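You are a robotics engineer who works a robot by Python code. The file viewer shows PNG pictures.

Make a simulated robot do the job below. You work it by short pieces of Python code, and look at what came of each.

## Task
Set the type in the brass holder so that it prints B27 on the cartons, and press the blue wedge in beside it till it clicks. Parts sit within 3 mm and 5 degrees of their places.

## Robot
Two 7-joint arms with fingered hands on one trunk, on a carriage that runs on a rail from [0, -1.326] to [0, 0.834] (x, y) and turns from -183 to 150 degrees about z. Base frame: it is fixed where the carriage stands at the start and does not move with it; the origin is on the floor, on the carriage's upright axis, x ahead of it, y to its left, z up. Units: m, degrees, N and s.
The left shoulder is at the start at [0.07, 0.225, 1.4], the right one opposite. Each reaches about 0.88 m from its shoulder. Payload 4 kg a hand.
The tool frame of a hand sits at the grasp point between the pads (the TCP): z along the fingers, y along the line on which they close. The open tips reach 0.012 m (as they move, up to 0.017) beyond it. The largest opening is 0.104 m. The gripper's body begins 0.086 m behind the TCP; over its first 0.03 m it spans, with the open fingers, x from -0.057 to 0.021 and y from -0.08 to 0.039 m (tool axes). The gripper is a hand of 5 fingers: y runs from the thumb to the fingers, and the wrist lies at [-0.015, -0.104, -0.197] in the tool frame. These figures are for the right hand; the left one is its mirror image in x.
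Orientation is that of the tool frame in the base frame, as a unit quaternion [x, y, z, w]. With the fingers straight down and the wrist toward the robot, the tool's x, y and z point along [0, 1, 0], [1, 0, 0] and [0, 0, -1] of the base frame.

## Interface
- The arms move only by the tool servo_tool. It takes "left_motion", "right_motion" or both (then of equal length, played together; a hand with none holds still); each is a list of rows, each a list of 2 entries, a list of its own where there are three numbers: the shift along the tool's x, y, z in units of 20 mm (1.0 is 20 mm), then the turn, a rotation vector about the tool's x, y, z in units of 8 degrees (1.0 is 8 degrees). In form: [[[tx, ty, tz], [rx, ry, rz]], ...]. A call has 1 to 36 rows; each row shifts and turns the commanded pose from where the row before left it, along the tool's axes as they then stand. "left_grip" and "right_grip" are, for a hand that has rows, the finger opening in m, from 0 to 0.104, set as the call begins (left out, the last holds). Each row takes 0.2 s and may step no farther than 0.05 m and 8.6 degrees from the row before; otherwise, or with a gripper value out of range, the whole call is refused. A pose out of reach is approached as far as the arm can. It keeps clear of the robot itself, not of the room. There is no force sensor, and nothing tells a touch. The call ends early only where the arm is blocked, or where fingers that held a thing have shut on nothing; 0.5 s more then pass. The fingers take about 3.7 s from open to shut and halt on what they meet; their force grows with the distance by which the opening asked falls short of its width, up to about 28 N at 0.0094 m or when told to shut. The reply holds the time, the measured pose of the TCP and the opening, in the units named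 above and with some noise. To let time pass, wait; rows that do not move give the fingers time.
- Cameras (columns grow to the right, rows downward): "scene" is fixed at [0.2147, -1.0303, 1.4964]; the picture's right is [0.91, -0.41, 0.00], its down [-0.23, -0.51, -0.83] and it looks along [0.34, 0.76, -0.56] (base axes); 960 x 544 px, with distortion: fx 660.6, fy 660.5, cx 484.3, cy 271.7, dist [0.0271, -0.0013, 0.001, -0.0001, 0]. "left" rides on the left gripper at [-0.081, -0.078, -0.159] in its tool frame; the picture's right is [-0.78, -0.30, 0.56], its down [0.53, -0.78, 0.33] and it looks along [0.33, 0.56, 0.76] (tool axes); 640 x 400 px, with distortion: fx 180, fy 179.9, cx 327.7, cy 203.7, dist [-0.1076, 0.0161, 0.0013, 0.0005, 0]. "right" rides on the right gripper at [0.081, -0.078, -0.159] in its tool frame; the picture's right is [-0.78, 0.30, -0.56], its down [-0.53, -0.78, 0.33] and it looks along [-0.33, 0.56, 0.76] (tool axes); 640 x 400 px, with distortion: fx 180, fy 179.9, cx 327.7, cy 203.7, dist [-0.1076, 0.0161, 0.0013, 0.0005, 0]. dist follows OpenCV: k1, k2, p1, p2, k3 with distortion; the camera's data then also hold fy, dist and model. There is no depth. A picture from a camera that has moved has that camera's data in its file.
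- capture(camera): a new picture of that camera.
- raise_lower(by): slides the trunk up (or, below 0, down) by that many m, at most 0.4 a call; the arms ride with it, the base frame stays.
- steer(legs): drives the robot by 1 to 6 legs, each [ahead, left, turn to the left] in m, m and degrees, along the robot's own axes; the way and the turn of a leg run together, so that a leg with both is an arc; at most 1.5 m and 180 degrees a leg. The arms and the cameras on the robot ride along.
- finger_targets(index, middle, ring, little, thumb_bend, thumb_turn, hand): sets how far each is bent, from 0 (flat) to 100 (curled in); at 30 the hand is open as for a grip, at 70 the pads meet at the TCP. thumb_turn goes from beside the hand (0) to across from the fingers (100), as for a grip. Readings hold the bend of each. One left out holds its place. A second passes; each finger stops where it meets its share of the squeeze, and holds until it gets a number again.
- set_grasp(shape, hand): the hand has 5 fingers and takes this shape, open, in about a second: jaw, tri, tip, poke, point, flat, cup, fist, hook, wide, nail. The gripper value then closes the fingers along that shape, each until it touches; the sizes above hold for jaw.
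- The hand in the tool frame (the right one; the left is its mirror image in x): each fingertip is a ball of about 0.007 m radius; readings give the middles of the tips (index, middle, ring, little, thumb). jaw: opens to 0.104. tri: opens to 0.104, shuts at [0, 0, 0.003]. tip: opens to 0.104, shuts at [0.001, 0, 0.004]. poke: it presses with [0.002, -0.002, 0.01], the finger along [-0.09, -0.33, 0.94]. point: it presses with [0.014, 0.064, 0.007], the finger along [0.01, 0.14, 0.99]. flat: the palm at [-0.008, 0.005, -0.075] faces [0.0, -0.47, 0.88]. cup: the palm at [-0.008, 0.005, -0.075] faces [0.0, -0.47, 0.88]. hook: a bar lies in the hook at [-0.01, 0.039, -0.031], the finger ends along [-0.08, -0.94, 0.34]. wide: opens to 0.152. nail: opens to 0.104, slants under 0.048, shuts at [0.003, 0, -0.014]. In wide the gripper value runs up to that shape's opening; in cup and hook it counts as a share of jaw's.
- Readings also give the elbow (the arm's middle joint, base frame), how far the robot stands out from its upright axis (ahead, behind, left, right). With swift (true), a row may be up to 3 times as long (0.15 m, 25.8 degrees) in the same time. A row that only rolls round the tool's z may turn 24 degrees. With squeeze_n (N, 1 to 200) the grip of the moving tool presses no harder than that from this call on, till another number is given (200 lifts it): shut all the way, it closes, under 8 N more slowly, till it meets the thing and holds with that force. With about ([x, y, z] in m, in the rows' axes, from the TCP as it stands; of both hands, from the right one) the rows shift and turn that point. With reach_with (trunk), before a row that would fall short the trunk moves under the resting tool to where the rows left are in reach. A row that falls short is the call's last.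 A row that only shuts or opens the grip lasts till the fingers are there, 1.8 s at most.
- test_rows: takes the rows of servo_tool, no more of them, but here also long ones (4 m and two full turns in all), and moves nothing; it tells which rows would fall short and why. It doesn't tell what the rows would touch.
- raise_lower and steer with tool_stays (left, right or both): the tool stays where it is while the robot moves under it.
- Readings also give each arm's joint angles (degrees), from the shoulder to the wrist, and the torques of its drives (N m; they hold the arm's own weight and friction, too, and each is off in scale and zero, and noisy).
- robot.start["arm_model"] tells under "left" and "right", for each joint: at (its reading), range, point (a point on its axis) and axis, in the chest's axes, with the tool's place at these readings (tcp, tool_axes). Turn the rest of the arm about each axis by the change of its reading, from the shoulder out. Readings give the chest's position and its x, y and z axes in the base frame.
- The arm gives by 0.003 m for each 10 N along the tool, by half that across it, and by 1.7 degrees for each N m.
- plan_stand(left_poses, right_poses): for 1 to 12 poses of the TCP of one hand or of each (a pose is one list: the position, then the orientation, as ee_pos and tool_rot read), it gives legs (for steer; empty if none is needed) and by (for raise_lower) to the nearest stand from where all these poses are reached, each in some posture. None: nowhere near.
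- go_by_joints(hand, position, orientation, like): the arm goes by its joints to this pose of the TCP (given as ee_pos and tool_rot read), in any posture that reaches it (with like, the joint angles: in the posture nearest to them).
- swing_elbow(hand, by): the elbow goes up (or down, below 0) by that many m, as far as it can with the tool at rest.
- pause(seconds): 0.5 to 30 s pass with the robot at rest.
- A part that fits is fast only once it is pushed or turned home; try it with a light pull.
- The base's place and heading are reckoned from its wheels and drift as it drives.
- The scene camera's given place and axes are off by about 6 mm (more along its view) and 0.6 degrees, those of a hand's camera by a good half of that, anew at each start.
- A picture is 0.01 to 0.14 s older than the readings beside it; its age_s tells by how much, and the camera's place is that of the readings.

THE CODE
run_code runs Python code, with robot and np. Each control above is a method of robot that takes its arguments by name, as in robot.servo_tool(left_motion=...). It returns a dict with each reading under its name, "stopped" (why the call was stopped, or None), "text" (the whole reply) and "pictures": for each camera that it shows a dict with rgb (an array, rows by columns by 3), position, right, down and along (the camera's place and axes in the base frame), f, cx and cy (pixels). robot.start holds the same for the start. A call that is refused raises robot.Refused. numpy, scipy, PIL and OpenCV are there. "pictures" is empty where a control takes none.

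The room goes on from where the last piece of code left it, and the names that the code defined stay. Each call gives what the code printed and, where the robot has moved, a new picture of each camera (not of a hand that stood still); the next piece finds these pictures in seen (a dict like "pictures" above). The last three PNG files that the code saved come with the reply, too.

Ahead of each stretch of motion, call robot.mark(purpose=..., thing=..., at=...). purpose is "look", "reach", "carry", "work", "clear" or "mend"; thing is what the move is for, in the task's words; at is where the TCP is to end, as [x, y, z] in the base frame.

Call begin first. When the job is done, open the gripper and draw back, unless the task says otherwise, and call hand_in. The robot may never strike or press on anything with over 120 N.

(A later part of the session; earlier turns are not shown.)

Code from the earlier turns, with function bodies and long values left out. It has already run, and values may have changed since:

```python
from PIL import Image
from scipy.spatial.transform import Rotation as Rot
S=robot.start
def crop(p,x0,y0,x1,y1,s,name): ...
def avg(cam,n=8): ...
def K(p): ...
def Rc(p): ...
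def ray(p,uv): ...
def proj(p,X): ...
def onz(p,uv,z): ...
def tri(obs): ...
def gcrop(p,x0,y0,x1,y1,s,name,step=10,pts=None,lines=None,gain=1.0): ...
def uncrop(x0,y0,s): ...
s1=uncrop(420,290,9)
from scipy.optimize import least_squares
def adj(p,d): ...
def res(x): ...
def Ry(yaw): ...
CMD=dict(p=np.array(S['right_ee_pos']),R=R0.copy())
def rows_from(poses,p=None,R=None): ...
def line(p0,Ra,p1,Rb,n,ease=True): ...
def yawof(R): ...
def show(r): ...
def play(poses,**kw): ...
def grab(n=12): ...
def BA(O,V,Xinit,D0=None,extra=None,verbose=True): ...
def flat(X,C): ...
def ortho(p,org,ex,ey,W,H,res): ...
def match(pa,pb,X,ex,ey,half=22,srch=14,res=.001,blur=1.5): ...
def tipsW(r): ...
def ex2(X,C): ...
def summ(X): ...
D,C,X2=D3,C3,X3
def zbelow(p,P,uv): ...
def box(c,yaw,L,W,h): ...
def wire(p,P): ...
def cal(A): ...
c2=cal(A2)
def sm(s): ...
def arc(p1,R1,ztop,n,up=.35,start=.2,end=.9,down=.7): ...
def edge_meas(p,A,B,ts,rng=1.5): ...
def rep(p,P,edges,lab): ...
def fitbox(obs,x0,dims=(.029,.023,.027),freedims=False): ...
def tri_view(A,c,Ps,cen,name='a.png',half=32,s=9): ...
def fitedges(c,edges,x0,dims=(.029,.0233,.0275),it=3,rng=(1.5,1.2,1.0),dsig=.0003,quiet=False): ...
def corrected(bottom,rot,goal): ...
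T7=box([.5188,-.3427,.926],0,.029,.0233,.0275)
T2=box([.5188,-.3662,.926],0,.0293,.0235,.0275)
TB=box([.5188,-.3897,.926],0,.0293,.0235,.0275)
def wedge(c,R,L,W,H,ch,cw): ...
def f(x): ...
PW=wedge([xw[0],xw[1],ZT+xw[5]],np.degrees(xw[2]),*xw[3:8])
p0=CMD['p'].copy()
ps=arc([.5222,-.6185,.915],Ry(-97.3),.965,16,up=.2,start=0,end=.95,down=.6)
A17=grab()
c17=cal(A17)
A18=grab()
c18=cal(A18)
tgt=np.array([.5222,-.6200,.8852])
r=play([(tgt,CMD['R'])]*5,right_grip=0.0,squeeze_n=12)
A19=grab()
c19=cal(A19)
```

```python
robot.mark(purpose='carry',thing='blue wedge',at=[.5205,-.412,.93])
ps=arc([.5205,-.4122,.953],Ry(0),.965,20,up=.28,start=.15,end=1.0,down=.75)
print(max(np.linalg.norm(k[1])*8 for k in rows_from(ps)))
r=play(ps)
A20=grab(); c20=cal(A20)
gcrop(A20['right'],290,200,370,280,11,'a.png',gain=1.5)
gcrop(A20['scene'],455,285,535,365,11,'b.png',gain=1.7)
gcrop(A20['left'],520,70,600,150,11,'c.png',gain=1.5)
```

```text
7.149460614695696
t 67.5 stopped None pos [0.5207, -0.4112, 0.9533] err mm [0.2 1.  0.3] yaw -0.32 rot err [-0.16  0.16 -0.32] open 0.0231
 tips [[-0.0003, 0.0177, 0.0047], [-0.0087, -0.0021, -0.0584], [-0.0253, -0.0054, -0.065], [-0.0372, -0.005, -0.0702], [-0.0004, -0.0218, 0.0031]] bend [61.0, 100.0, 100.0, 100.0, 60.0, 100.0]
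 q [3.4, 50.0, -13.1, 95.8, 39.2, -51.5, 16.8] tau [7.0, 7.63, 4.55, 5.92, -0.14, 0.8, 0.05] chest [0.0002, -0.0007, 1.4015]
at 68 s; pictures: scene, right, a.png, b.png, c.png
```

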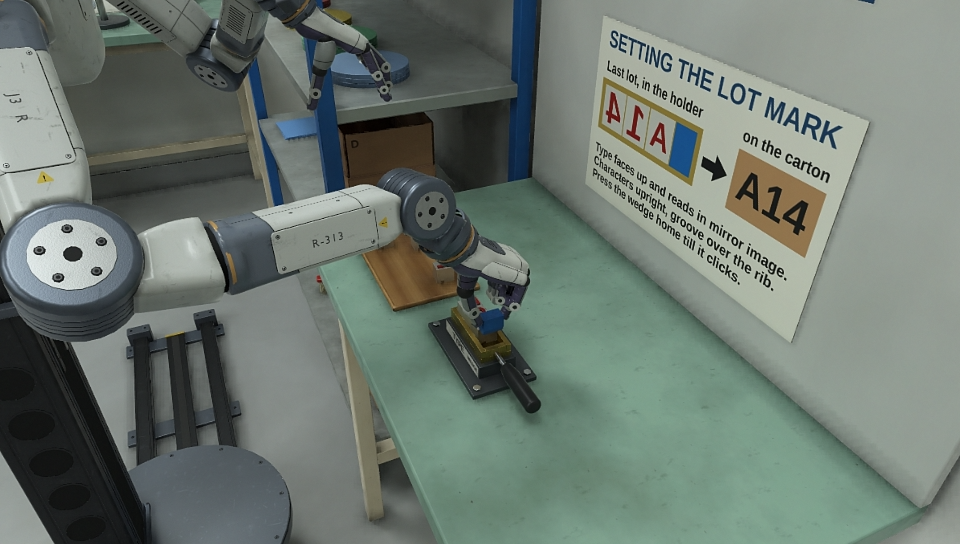

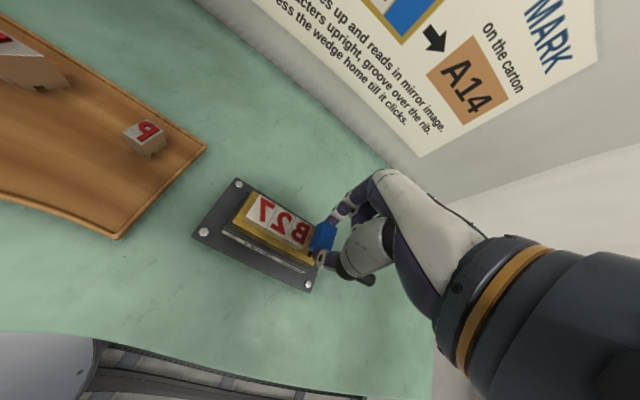

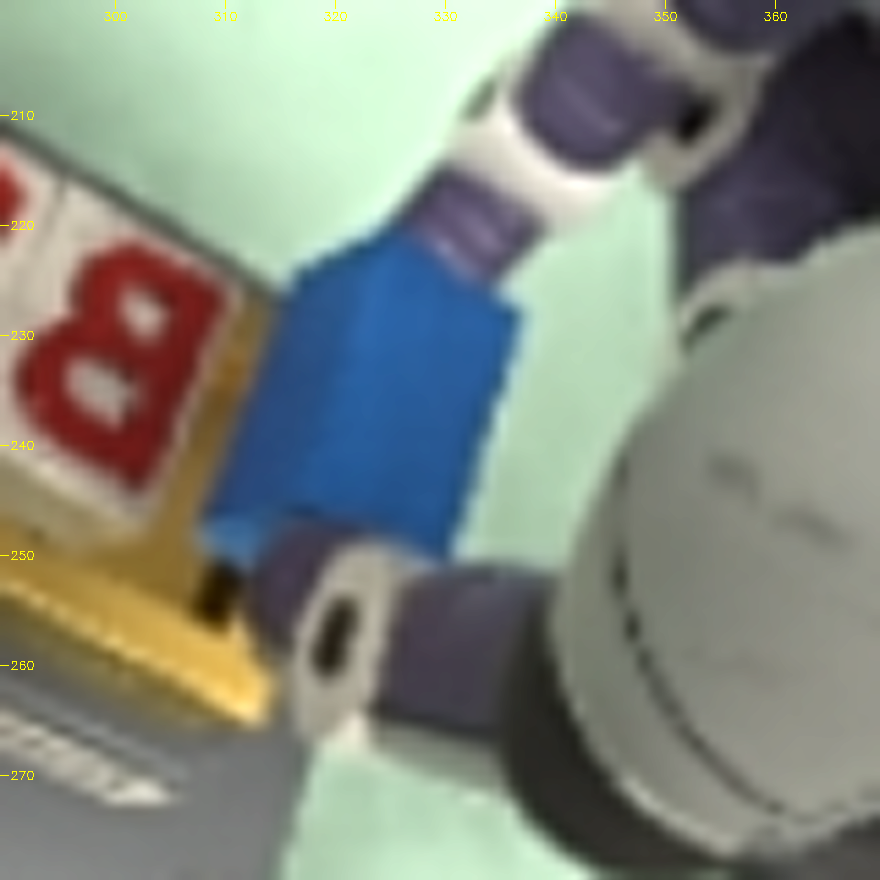

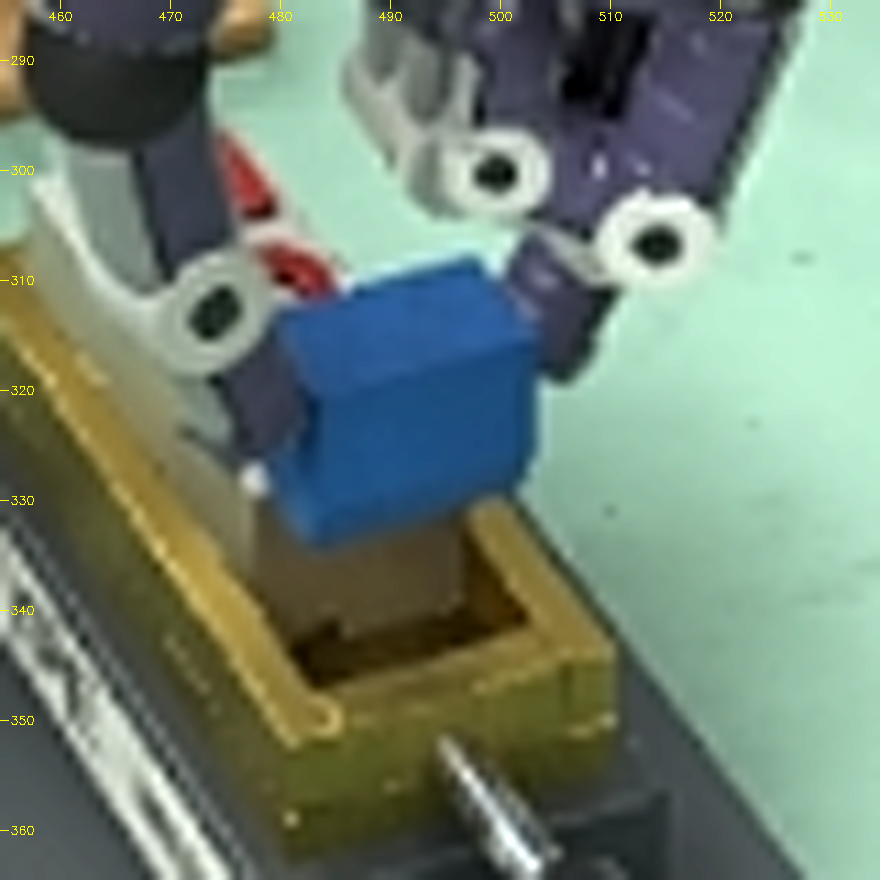

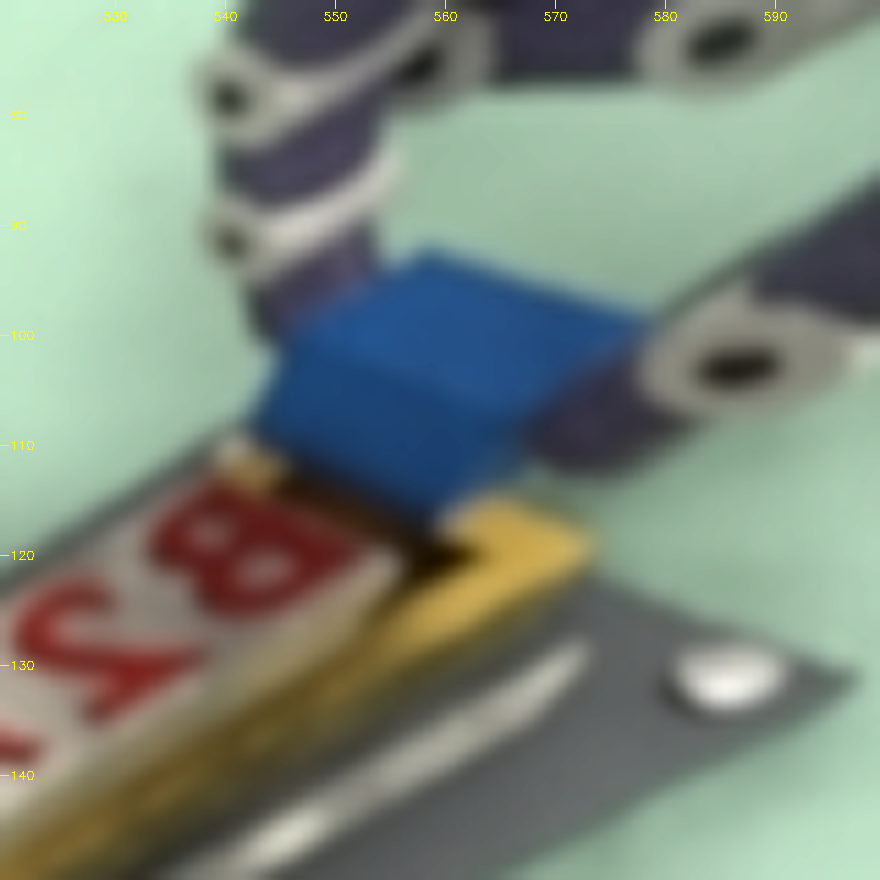

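```python
def relock(c,cam,segs):
    # shift a hand camera so that known holder/type edges coincide with the picture
    p=c[cam]
    for it in range(2):
        M=[]
        for A_,B_,t0,t1 in segs:
            for t,uv,n,g,s_ in edge_meas(p,A_,B_,np.linspace(t0,t1,8),1.8 if it==0 else 1.): M.append((A_+(B_-A_)*t,uv,n))
        def mk(x): q=dict(p); q['position']=p['position']+[x[0],x[1],0]; return q
        s=least_squares(lambda x:np.array([(proj(mk(x),P)-uv)@n for P,uv,n in M]),[0,0.],loss='soft_l1',f_scale=.25,x_scale=1e-3); p=mk(s.x)
    print(cam,'shift mm',((p['position']-c[cam]['position'])*1e3).round(2),'rms',s.fun.std().round(2)); c[cam]=p
HO2=box([.5188,-.3759,.9106],0,.0448,.1072,.012)
SEG=[(HO2[2],HO2[3],.1,.95),(HO2[3],HO2[0],.15,.85)]
c=dict(c20); relock(c,'right',SEG); relock(c,'left',SEG)
a_=uncrop(455,285,11); b_=uncrop(290,200,11); c_=uncrop(520,70,11)
ob=[('scene',0,a_(477,255)),('scene',1,a_(537,336)),('scene',2,a_(321,397)),('scene',5,a_(537,455)),('scene',9,a_(522,488)),('scene',10,a_(308,551)),
('right',0,b_(393,220)),('right',1,b_(524,308)),('right',4,b_(293,272)),('right',7,b_(195,530)),
('left',1,c_(427,245)),('left',4,c_(243,430)),('left',0,c_(288,330)),('left',7,c_(437,522))]
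def fitw(c,ob,x0,dims=np.array([.0295,.0183,.0247,.0065,.003])):
    mk=lambda x:wedge(x[:3],Rot.from_rotvec(x[3:6]).as_matrix(),*x[6:])
    def f(x):
        P=mk(x); return np.r_[np.concatenate([proj(c[k],P[i])-uv for k,i,uv in ob])/.3,(x[6:]-dims)/.0007]
    s=least_squares(f,np.r_[x0,0,0,0,dims],loss='soft_l1',x_scale=1e-3); P=mk(s.x)
    print('top',P[:4].mean(0),'bottom',P[8:].mean(0),'rot',np.degrees(s.x[3:6]).round(2),s.x[6:],'res',(s.fun*.3).round(1)); return P,s.x
P_,x_=fitw(c,ob,[.519,-.411,.954])
EW={'scene':[(3,0,.35,.85),(0,1,.15,.4),(1,5,.4,.85),(1,2,.15,.85)],'right':[(0,4,.2,.8),(4,7,.15,.85),(1,2,.1,.8),(0,1,.2,.9)],'left':[(1,2,.1,.8),(0,4,.3,.8),(0,1,.6,.85),(4,7,.2,.8)]}
Pe,xe=fitedges(c,EW,x_,dims=(.0295,.0183,.018),dsig=.0005)
tri_view(A20,c,[P_],P_.mean(0))
```

```text
right shift mm [ 0.27 -0.36  0.  ] rms 0.17
left shift mm [ 0.12 -0.12  0.  ] rms 0.12
top [ 0.5191 -0.4109  0.955 ] bottom [ 0.519  -0.4112  0.9296] rot [-0.68  0.29  0.41] [0.0296 0.0179 0.0254 0.0062 0.0028] res [-0.2 -0.1  0.3 -0.1 -0.3  0.  -0.1  0.5  0.2 -0.  -0.2 -0.1 -0.3  0.3  0.3  0.1 -0.1 -0.   0.2 -0.5 -0.2  0.1 -0.2 -0.2  0.2  0.2  0.1 -0.2  0.  -0.2  0.3
 -0.1 -0.1]
top [ 0.5187 -0.4108  0.9548] bottom [ 0.5189 -0.411   0.9368] rot [-0.54 -0.44  0.43] dims [0.0295 0.018  0.018 ] n 55 rms 0.52 sd [0.31 0.14 0.15] [0.99 0.87 0.63]
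at 68 s; pictures: a.png
```

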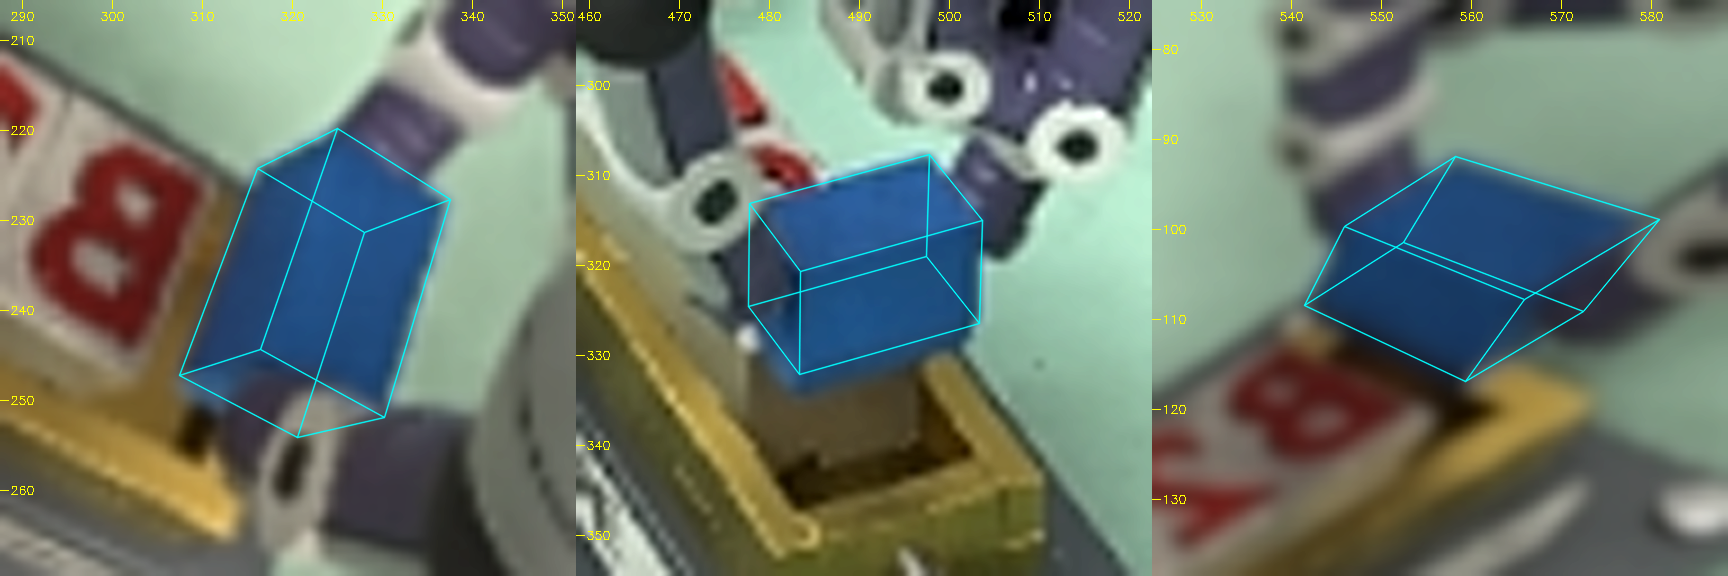

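```python
p1,R1=corrected([.5190,-.4111,.9297],[-.3,0,.3],[.5188,-.4116,.9125])
r=play(line(CMD['p'],CMD['R'],p1,R1,5))
A21=grab(); c21=cal(A21)
def wcheck(A,x0,EW=EW,name='a.png'):
    c=cal(A); relock(c,'right',[(HO2[2],HO2[3],.3,.95),SEG[1]]); relock(c,'left',[(HO2[2],HO2[3],.3,.95),SEG[1]])
    Pe,xe=fitedges(c,EW,np.r_[x0,0,0,0],dims=(.0295,.018,.018),dsig=.0002)
    tri_view(A,c,[Pe],Pe.mean(0),name); tri_view(A,c,[],Pe.mean(0),'b.png'); return Pe,xe
Pe,xe=wcheck(A21,[.5188,-.4114,.9377])
```

```text
t 68.8 stopped None pos [0.52, -0.4124, 0.9359] err mm [-0.3  0.4  0.1] yaw -0.24 rot err [0.11 0.08 0.06] open 0.0231
 tips [[-0.0003, 0.0177, 0.0047], [-0.0087, -0.0021, -0.0584], [-0.0253, -0.0054, -0.065], [-0.0372, -0.005, -0.0702], [-0.0004, -0.0218, 0.0031]] bend [61.0, 100.0, 100.0, 100.0, 60.0, 100.0]
 q [3.1, 48.8, -13.7, 93.5, 39.1, -48.9, 15.7] tau [6.33, 6.94, 4.44, 5.83, -0.31, 0.83, 0.07] chest [0.0002, -0.0006, 1.4015]
right shift mm [-0.31 -0.78  0.  ] rms 0.13
left shift mm [ 0.13 -0.16  0.  ] rms 0.09
top [ 0.5179 -0.4116  0.9383] bottom [ 0.518  -0.4115  0.9204] rot [ 0.18 -0.33  0.43] dims [0.0295 0.0179 0.0179] n 51 rms 0.83 sd [0.22 0.13 0.16] [0.93 0.93 0.66]
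at 69 s; pictures: scene, right, a.png, b.png
```

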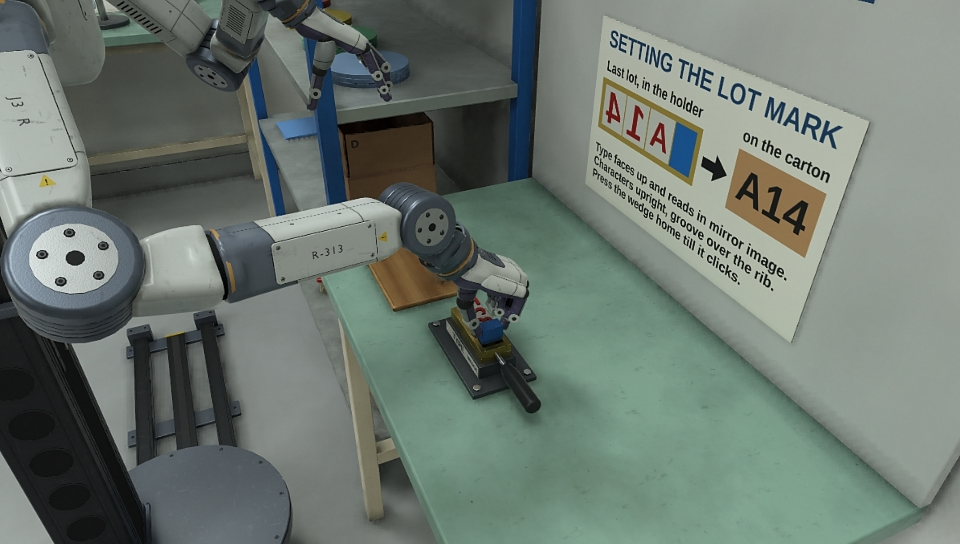

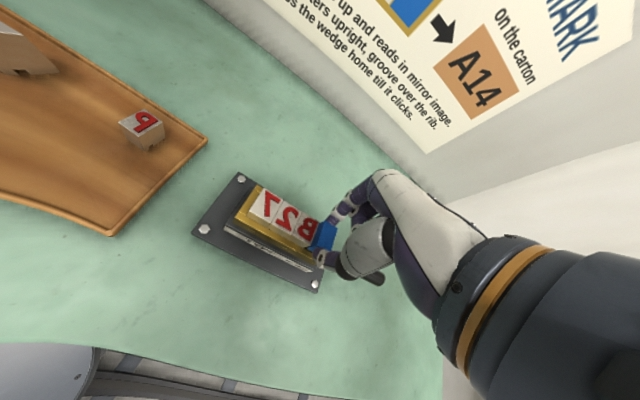

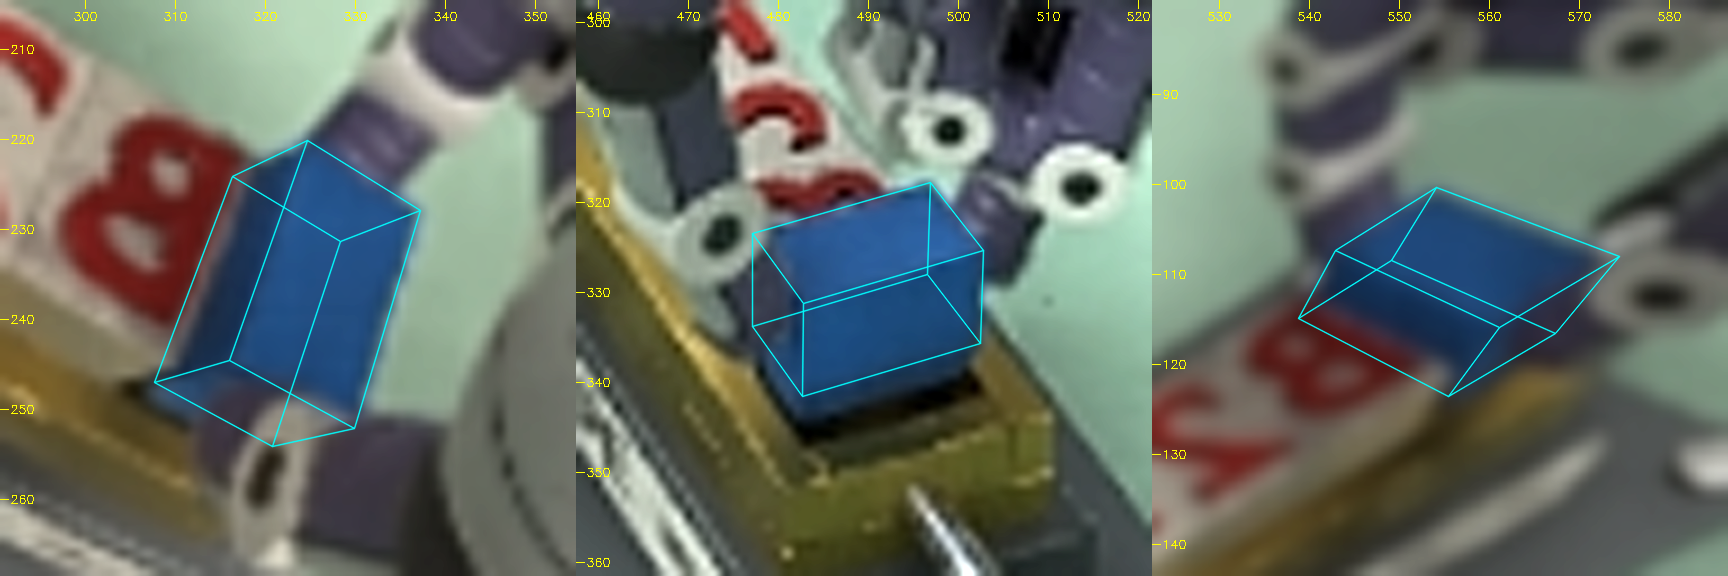

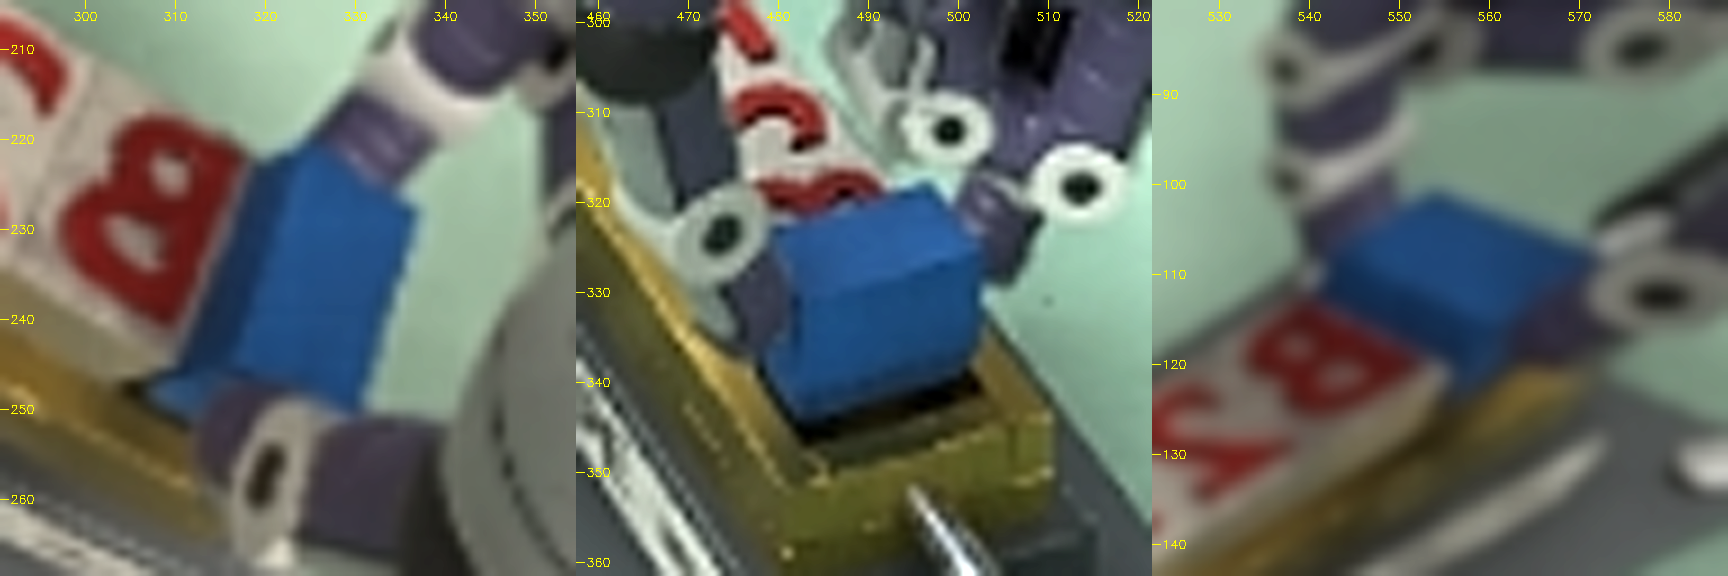

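```python
p1=CMD['p']+[.0007,.0001,-.001]; p2=p1-[0,0,.0065]
r=play([(p1,CMD['R'])]+line(p1,CMD['R'],p2,CMD['R'],4,False))
A22=grab()
EW2={'scene':[(3,0,.35,.85),(0,1,.15,.4),(1,5,.4,.7),(1,2,.15,.85)],'right':[(0,3,.15,.85),(1,2,.1,.8),(0,1,.2,.9)],'left':[(1,2,.1,.8),(0,1,.6,.85)]}
Pe,xe=wcheck(A22,[.5188,-.4114,.931],EW2)
```

```text
t 70.2 stopped None pos [0.5207, -0.4125, 0.9286] err mm [-0.3  0.2  0.3] yaw -0.24 rot err [0.11 0.08 0.06] open 0.0231
 tips [[-0.0003, 0.0177, 0.0047], [-0.0087, -0.0021, -0.0584], [-0.0253, -0.0054, -0.065], [-0.0372, -0.005, -0.0702], [-0.0004, -0.0218, 0.0031]] bend [61.0, 100.0, 100.0, 100.0, 60.0, 100.0]
 q [3.3, 48.1, -14.2, 92.2, 38.9, -48.0, 15.2] tau [7.28, 7.05, 4.15, 5.97, -0.21, 0.83, 0.05] chest [0.0001, -0.0006, 1.4015]
right shift mm [-0.    0.15  0.  ] rms 0.15
left shift mm [ 0.19 -0.2   0.  ] rms 0.11
top [ 0.5189 -0.4115  0.9303] bottom [ 0.5189 -0.4113  0.9123] rot [ 0.6  -0.25  0.36] dims [0.0295 0.018  0.018 ] n 40 rms 0.7 sd [0.24 0.09 0.12] [0.76 1.05 0.68]
at 70 s; pictures: scene, right, a.png, b.png
```

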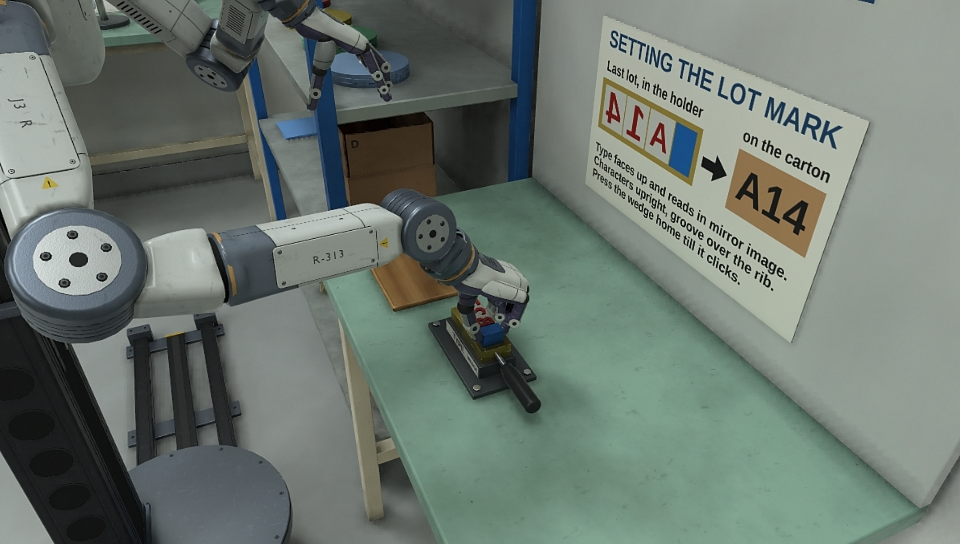

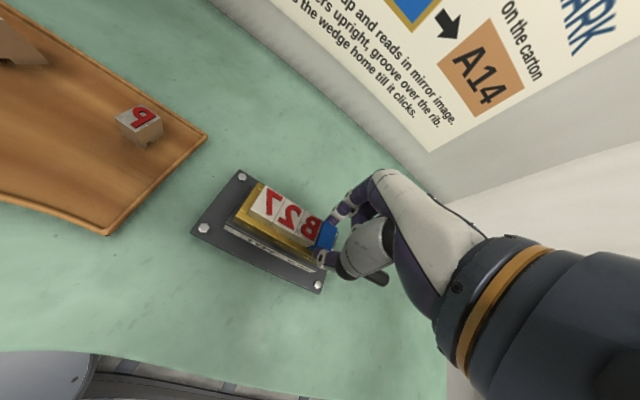

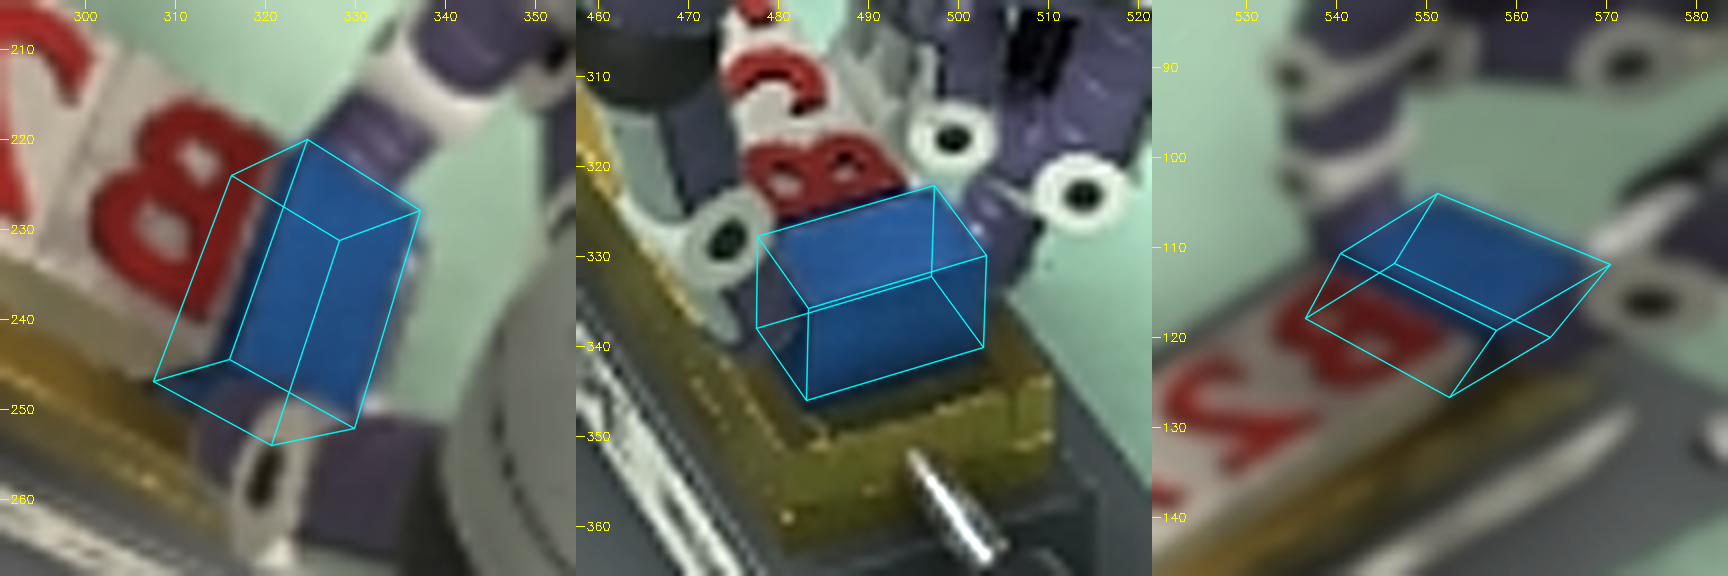

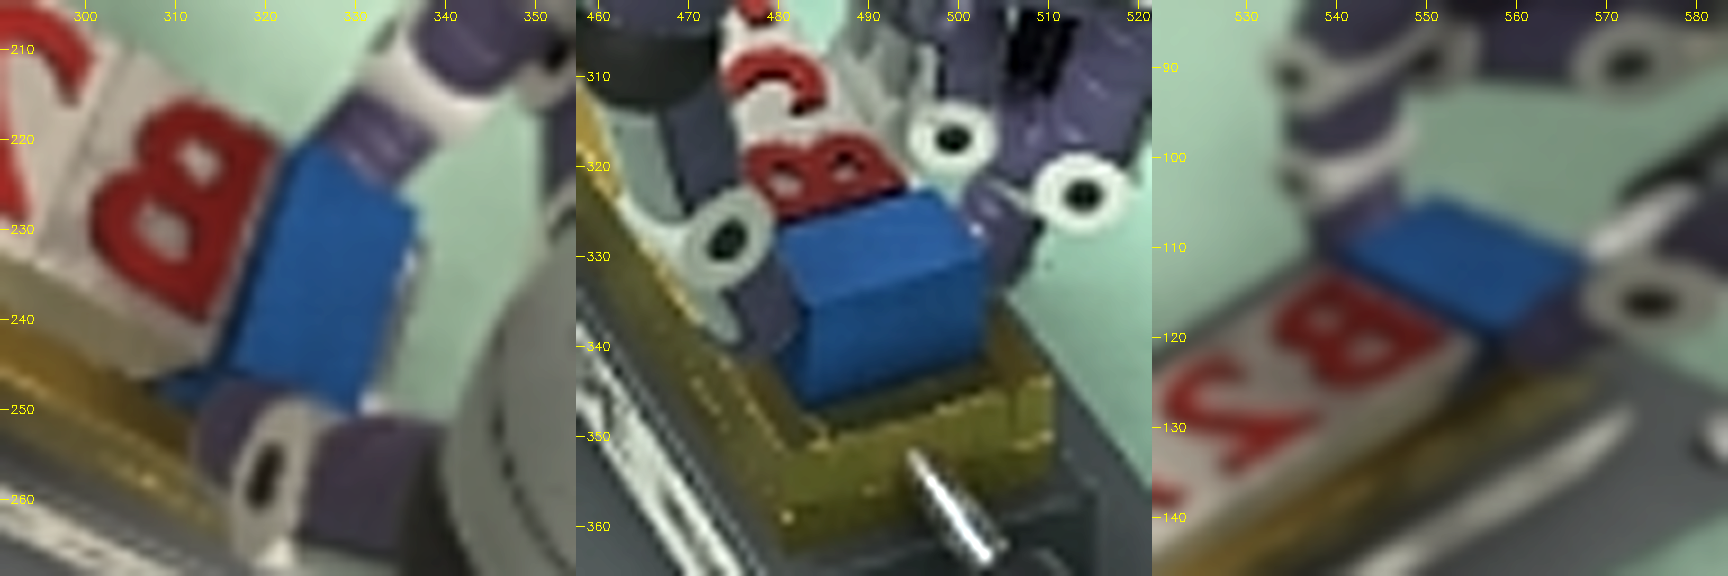

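```python
robot.mark(purpose='work',thing='blue wedge',at=(CMD['p']-[0,0,.0065]).tolist())
r_free=r
r=play(line(CMD['p'],CMD['R'],CMD['p']-[0,0,.0065],CMD['R'],4,False))
AM=S['arm_model']['right']
def fk(q):
    R=np.eye(3); t=np.zeros(3); pts=[];ax=[]
    for i in range(7):
        a=np.array(AM['axis'][i]); p=np.array(AM['point'][i]); pts.append(R@p+t); ax.append(R@a)
        Q=Rot.from_rotvec(a*np.radians(q[i]-AM['at'][i])).as_matrix(); t=t+R@(p-Q@p); R=R@Q
    tcp=R@np.array(AM['tcp'])+t
    return tcp,np.array([np.cross(a,tcp-p) for a,p in zip(ax,pts)])
def force(r,r0):
    J=fk(r['right_joint angles'])[1]; d=np.array(r['right_joint torques'])-r0['right_joint torques']; w_=1/np.array([.5,.5,.3,.3,.1,.1,.05])
    return np.linalg.lstsq(J*w_[:,None],d*w_,rcond=None)[0].round(1)
print('force on things',force(r,r_free))
A23=grab()
Pe,xe=wcheck(A23,[.5188,-.4114,.926],EW2)
```

```text
t 71.1 stopped None pos [0.521, -0.4118, 0.9231] err mm [0.  0.9 1.3] yaw -0.24 rot err [ 0.1  -0.08  0.06] open 0.0233
 tips [[-0.0003, 0.0177, 0.0047], [-0.0087, -0.0021, -0.0584], [-0.0253, -0.0054, -0.065], [-0.0372, -0.005, -0.0702], [-0.0004, -0.0218, 0.0031]] bend [61.0, 100.0, 100.0, 100.0, 60.0, 100.0]
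 q [3.4, 47.7, -14.4, 91.4, 38.7, -47.3, 14.9] tau [6.43, 6.43, 3.12, 5.24, -0.24, 0.64, 0.04] chest [-0.0003, -0.0004, 1.4016]
force on things [ 0.8  0.1 -3.2]
right shift mm [ 1.07 -0.68  0.  ] rms 0.12
left shift mm [ 0.27 -0.02  0.  ] rms 0.11
top [ 0.5191 -0.4109  0.926 ] bottom [ 0.5193 -0.4103  0.908 ] rot [ 1.84 -0.62  0.48] dims [0.0295 0.0184 0.018 ] n 40 rms 0.72 sd [0.23 0.09 0.12] [0.73 0.99 0.64]
at 71 s; pictures: scene, right, a.png, b.png
```

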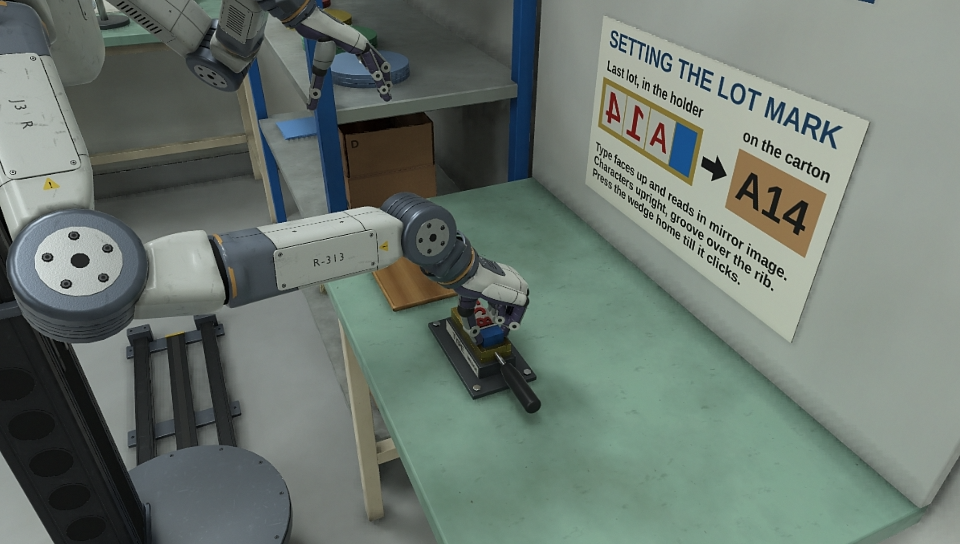

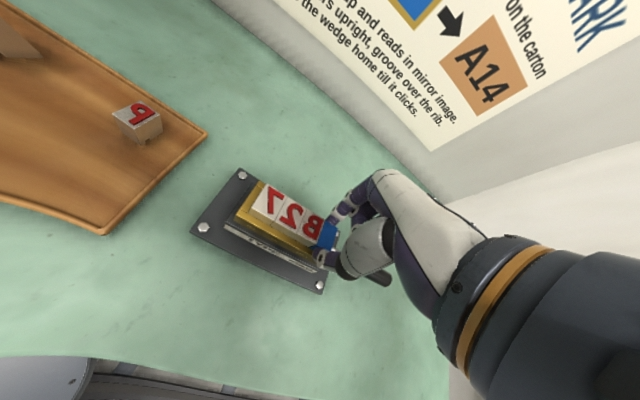

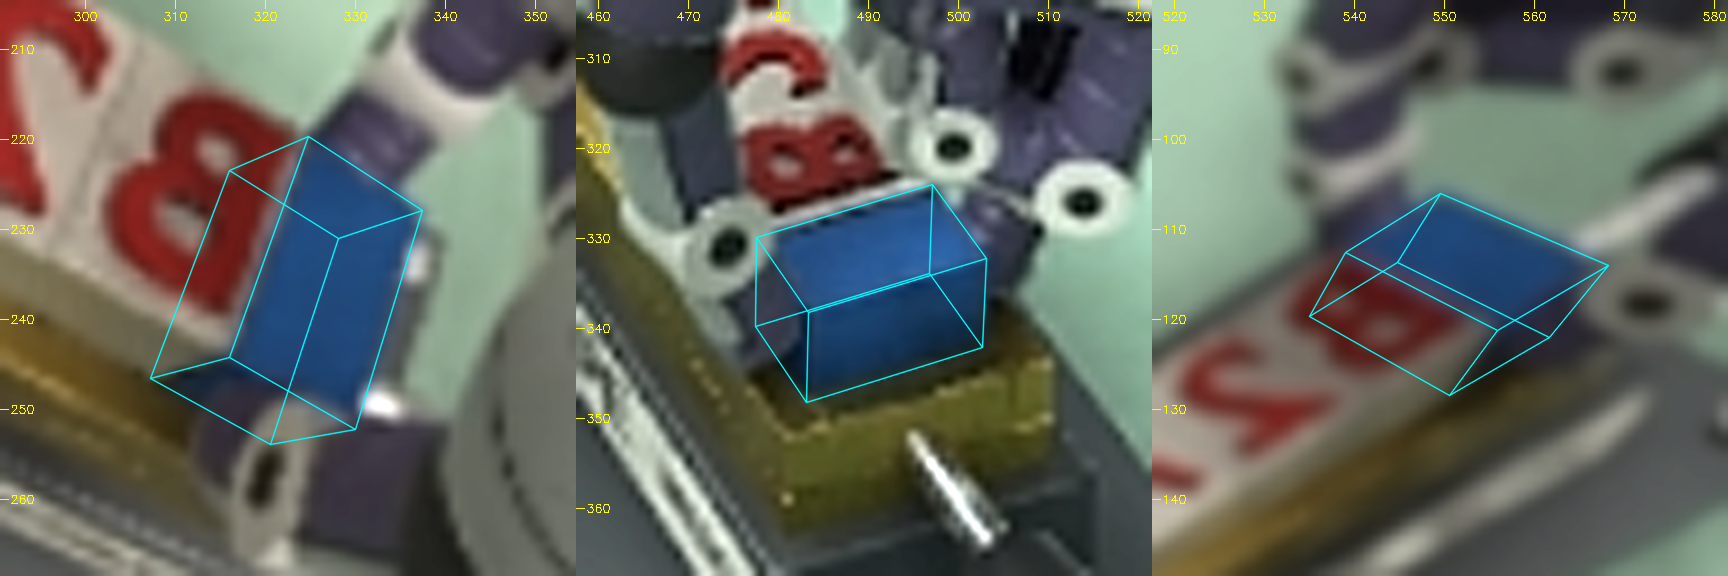

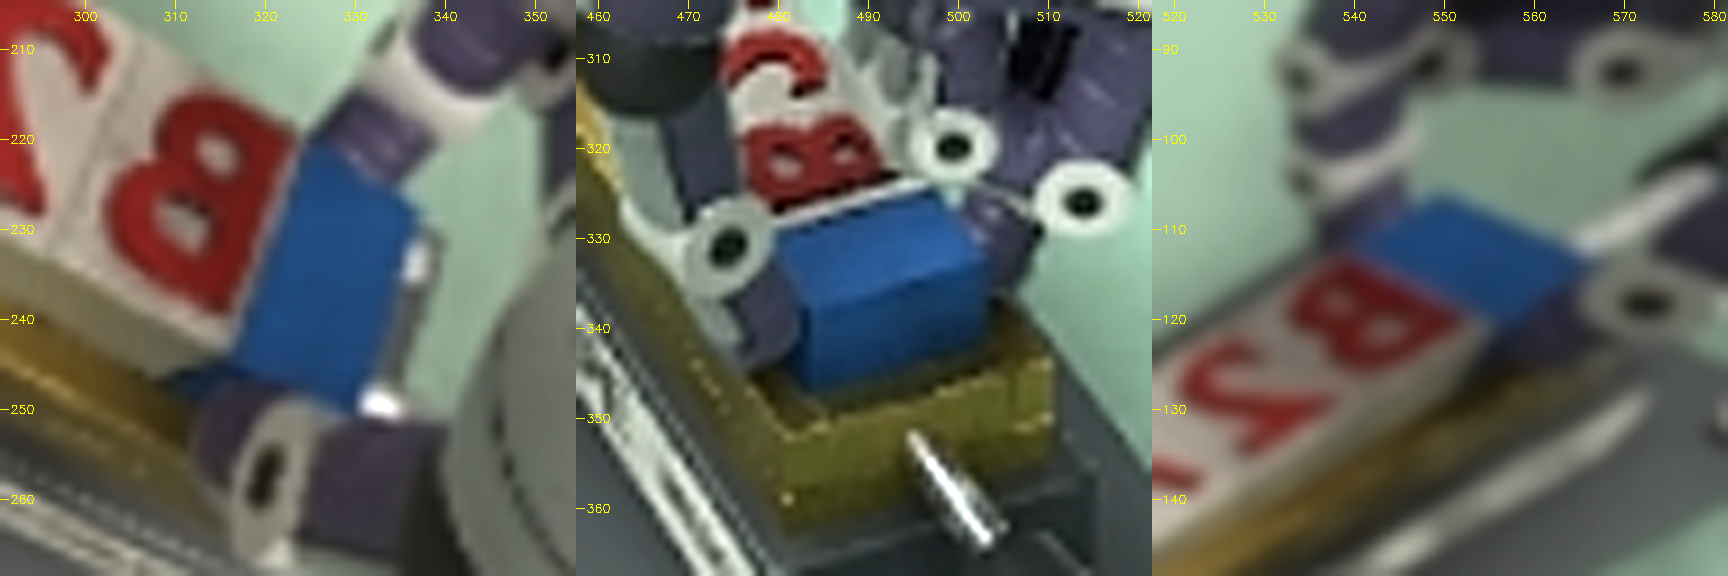

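```python
robot.mark(purpose='reach',thing='blue wedge',at=[.521,-.4145,.937])
p0=CMD['p'].copy()
r=play([(p0+[0,0,.0005],CMD['R'])]*3+[(p0+[0,0,z],CMD['R']) for z in(.002,.008,.019,.028)],right_grip=.038,squeeze_n=200)
r=robot.set_grasp(shape='poke',hand='right'); show(r)
A24=grab(); r_free=r
EW3={'scene':[(3,0,.15,.85),(0,1,.15,.85),(1,5,.2,.6),(1,2,.15,.85),(2,3,.15,.85),(3,7,.2,.6)],'right':[(1,2,.1,.9),(0,1,.2,.9),(2,3,.2,.8)],'left':[(1,2,.1,.9),(0,1,.2,.85),(2,3,.2,.8)]}
Pe,xe=wcheck(A24,[.5188,-.4112,.9265],EW3)
```

```text
t 73.6 stopped None pos [0.5221, -0.4123, 0.9515] err mm [1.1 0.4 1.7] yaw -0.24 rot err [ 0.1  -0.08  0.06] open 0.0367
 tips [[-0.0005, 0.0261, 0.0042], [-0.0092, -0.004, -0.0476], [-0.0254, -0.0075, -0.0548], [-0.0363, -0.0074, -0.0622], [-0.0002, -0.0271, 0.0038]] bend [55.0, 93.0, 95.0, 96.0, 55.0, 100.0]
 q [3.4, 49.8, -13.1, 95.1, 39.8, -50.7, 16.3] tau [6.44, 7.65, 4.79, 6.32, -0.18, 0.64, 0.1] chest [0.0, -0.0006, 1.4015]
t 75.2 stopped None pos [0.5217, -0.4122, 0.9514] err mm [0.7 0.5 1.6] yaw -0.24 rot err [ 0.1  -0.08  0.06] open 0.0
 tips [[0.0021, 0.0041, 0.0043], [-0.0094, -0.0045, -0.0424], [-0.0248, -0.0078, -0.0487], [-0.0375, -0.0089, -0.0564], [0.0111, 0.0003, -0.0381]] bend [69.0, 90.0, 92.0, 93.0, 100.0, 93.0]
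 q [3.3, 49.8, -13.1, 95.2, 39.8, -50.6, 16.4] tau [6.9, 7.58, 4.49, 6.05, -0.21, 0.7, 0.04] chest [0.0, -0.0006, 1.4015]
right shift mm [0.32 1.4  0.  ] rms 0.14
left shift mm [ 0.17 -0.05  0.  ] rms 0.14
top [ 0.5186 -0.4115  0.9265] bottom [ 0.5191 -0.4104  0.9086] rot [ 3.47 -1.67  2.53] dims [0.0299 0.0181 0.018 ] n 49 rms 0.98 sd [0.13 0.18 0.19] [1.27 0.96 0.9 ]
at 75 s; pictures: scene, right, a.png, b.png
```

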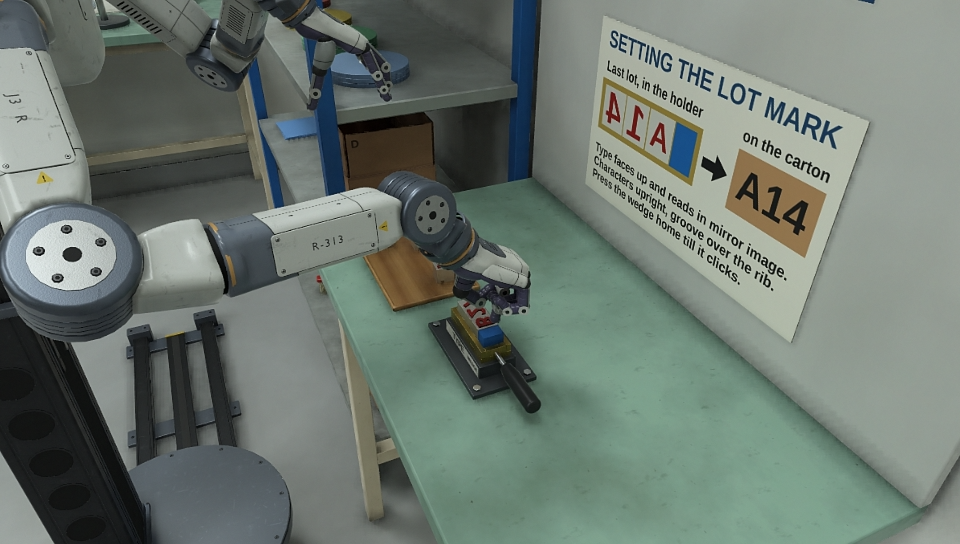

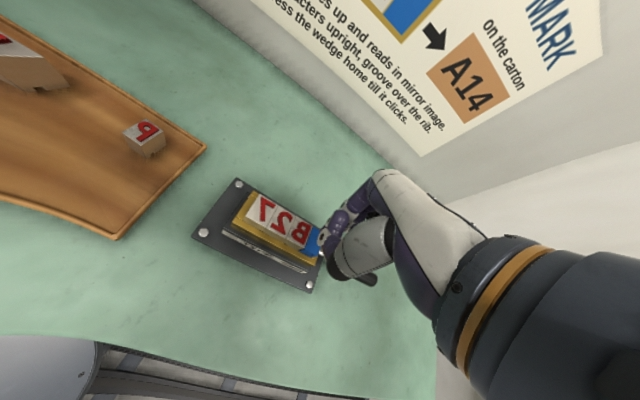

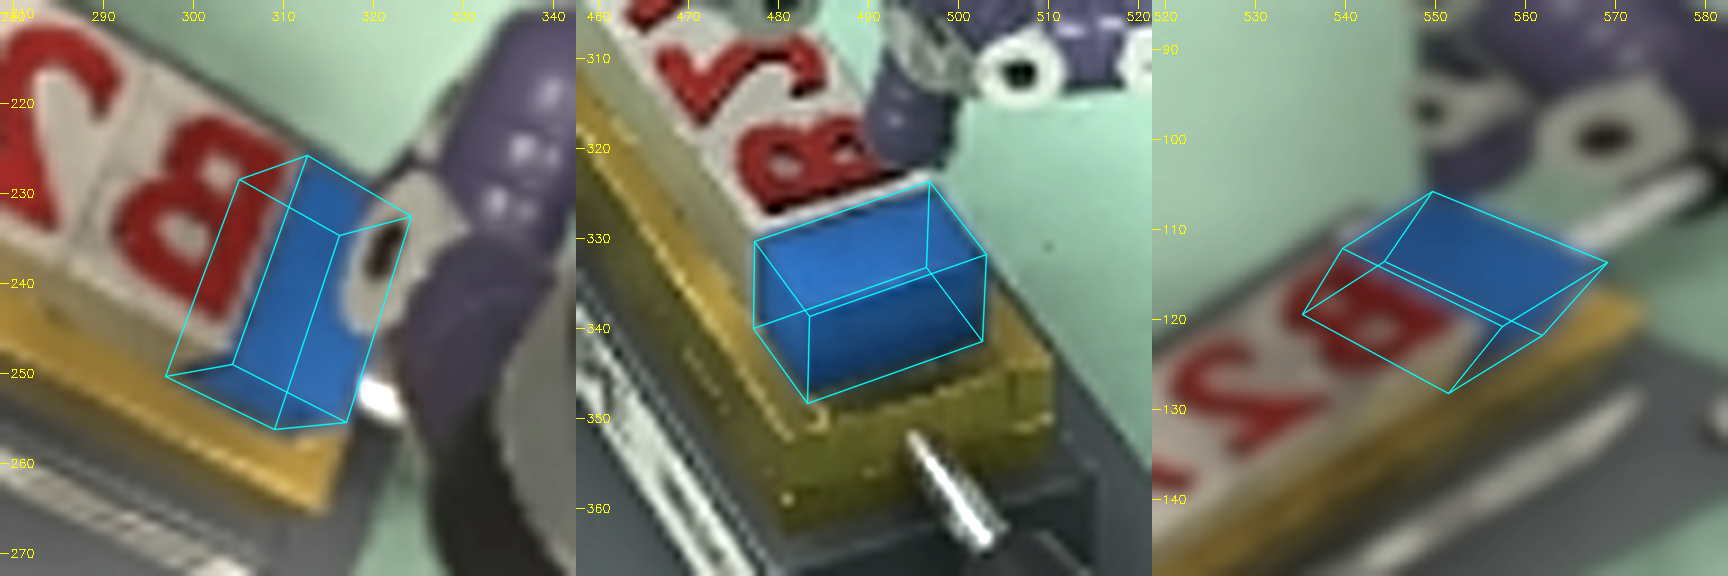

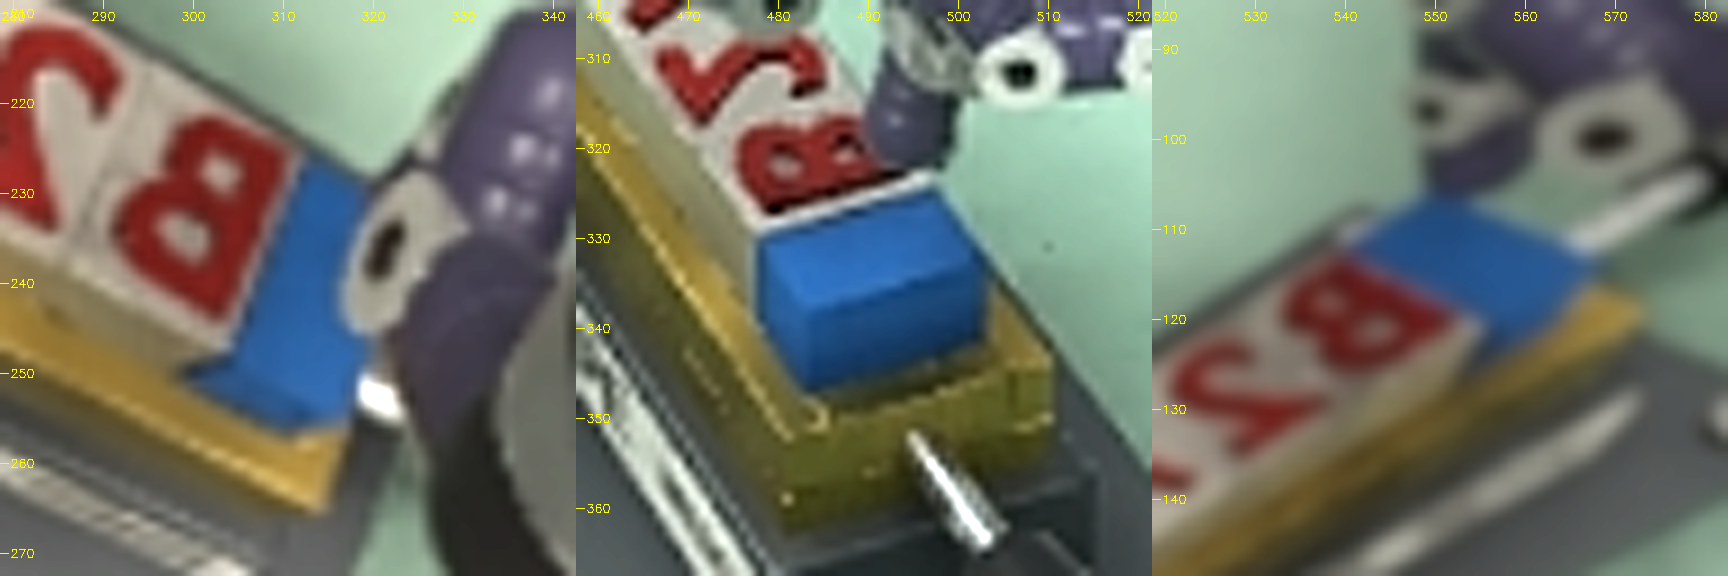

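```python
robot.mark(purpose='work',thing='blue wedge',at=[.5162,-.4146,.929])
p1=np.array([.5162,-.4146,.940]); p2=np.array([.5162,-.4146,.929])
r=play(line(CMD['p'],CMD['R'],p1,CMD['R'],3,False)+line(p1,CMD['R'],p2,CMD['R'],5,False))
print('force',force(r,r_free))
A25=grab()
def cmp(As,name='a.png'):
    Image.fromarray(np.vstack([np.hstack([gcrop(A['scene'],468,312,514,356,12,None,gain=1.8) for A in As]),np.hstack([gcrop(A['left'],530,95,576,131,12,None,gain=1.6) for A in As])])).save(name)
cmp([A24,A25])
```

```text
t 77.3 stopped None pos [0.5188, -0.4149, 0.9349] err mm [ 2.6 -0.3  5.9] yaw -0.33 rot err [ 0.18 -0.49 -0.03] open 0.0
 tips [[0.0023, -0.0012, 0.0029], [-0.0091, -0.0036, -0.0473], [-0.0253, -0.0069, -0.0551], [-0.0371, -0.0089, -0.062], [0.0052, -0.0024, -0.0412]] bend [71.0, 93.0, 95.0, 96.0, 100.0, 100.0]
 q [2.4, 48.9, -13.4, 93.3, 39.2, -47.8, 15.5] tau [2.9, 5.89, 0.96, 4.0, 0.24, -0.19, 0.04] chest [-0.0018, 0.0003, 1.4007]
force [-0.7  1.7 -8.4]
at 77 s; pictures: scene, right, a.png
```

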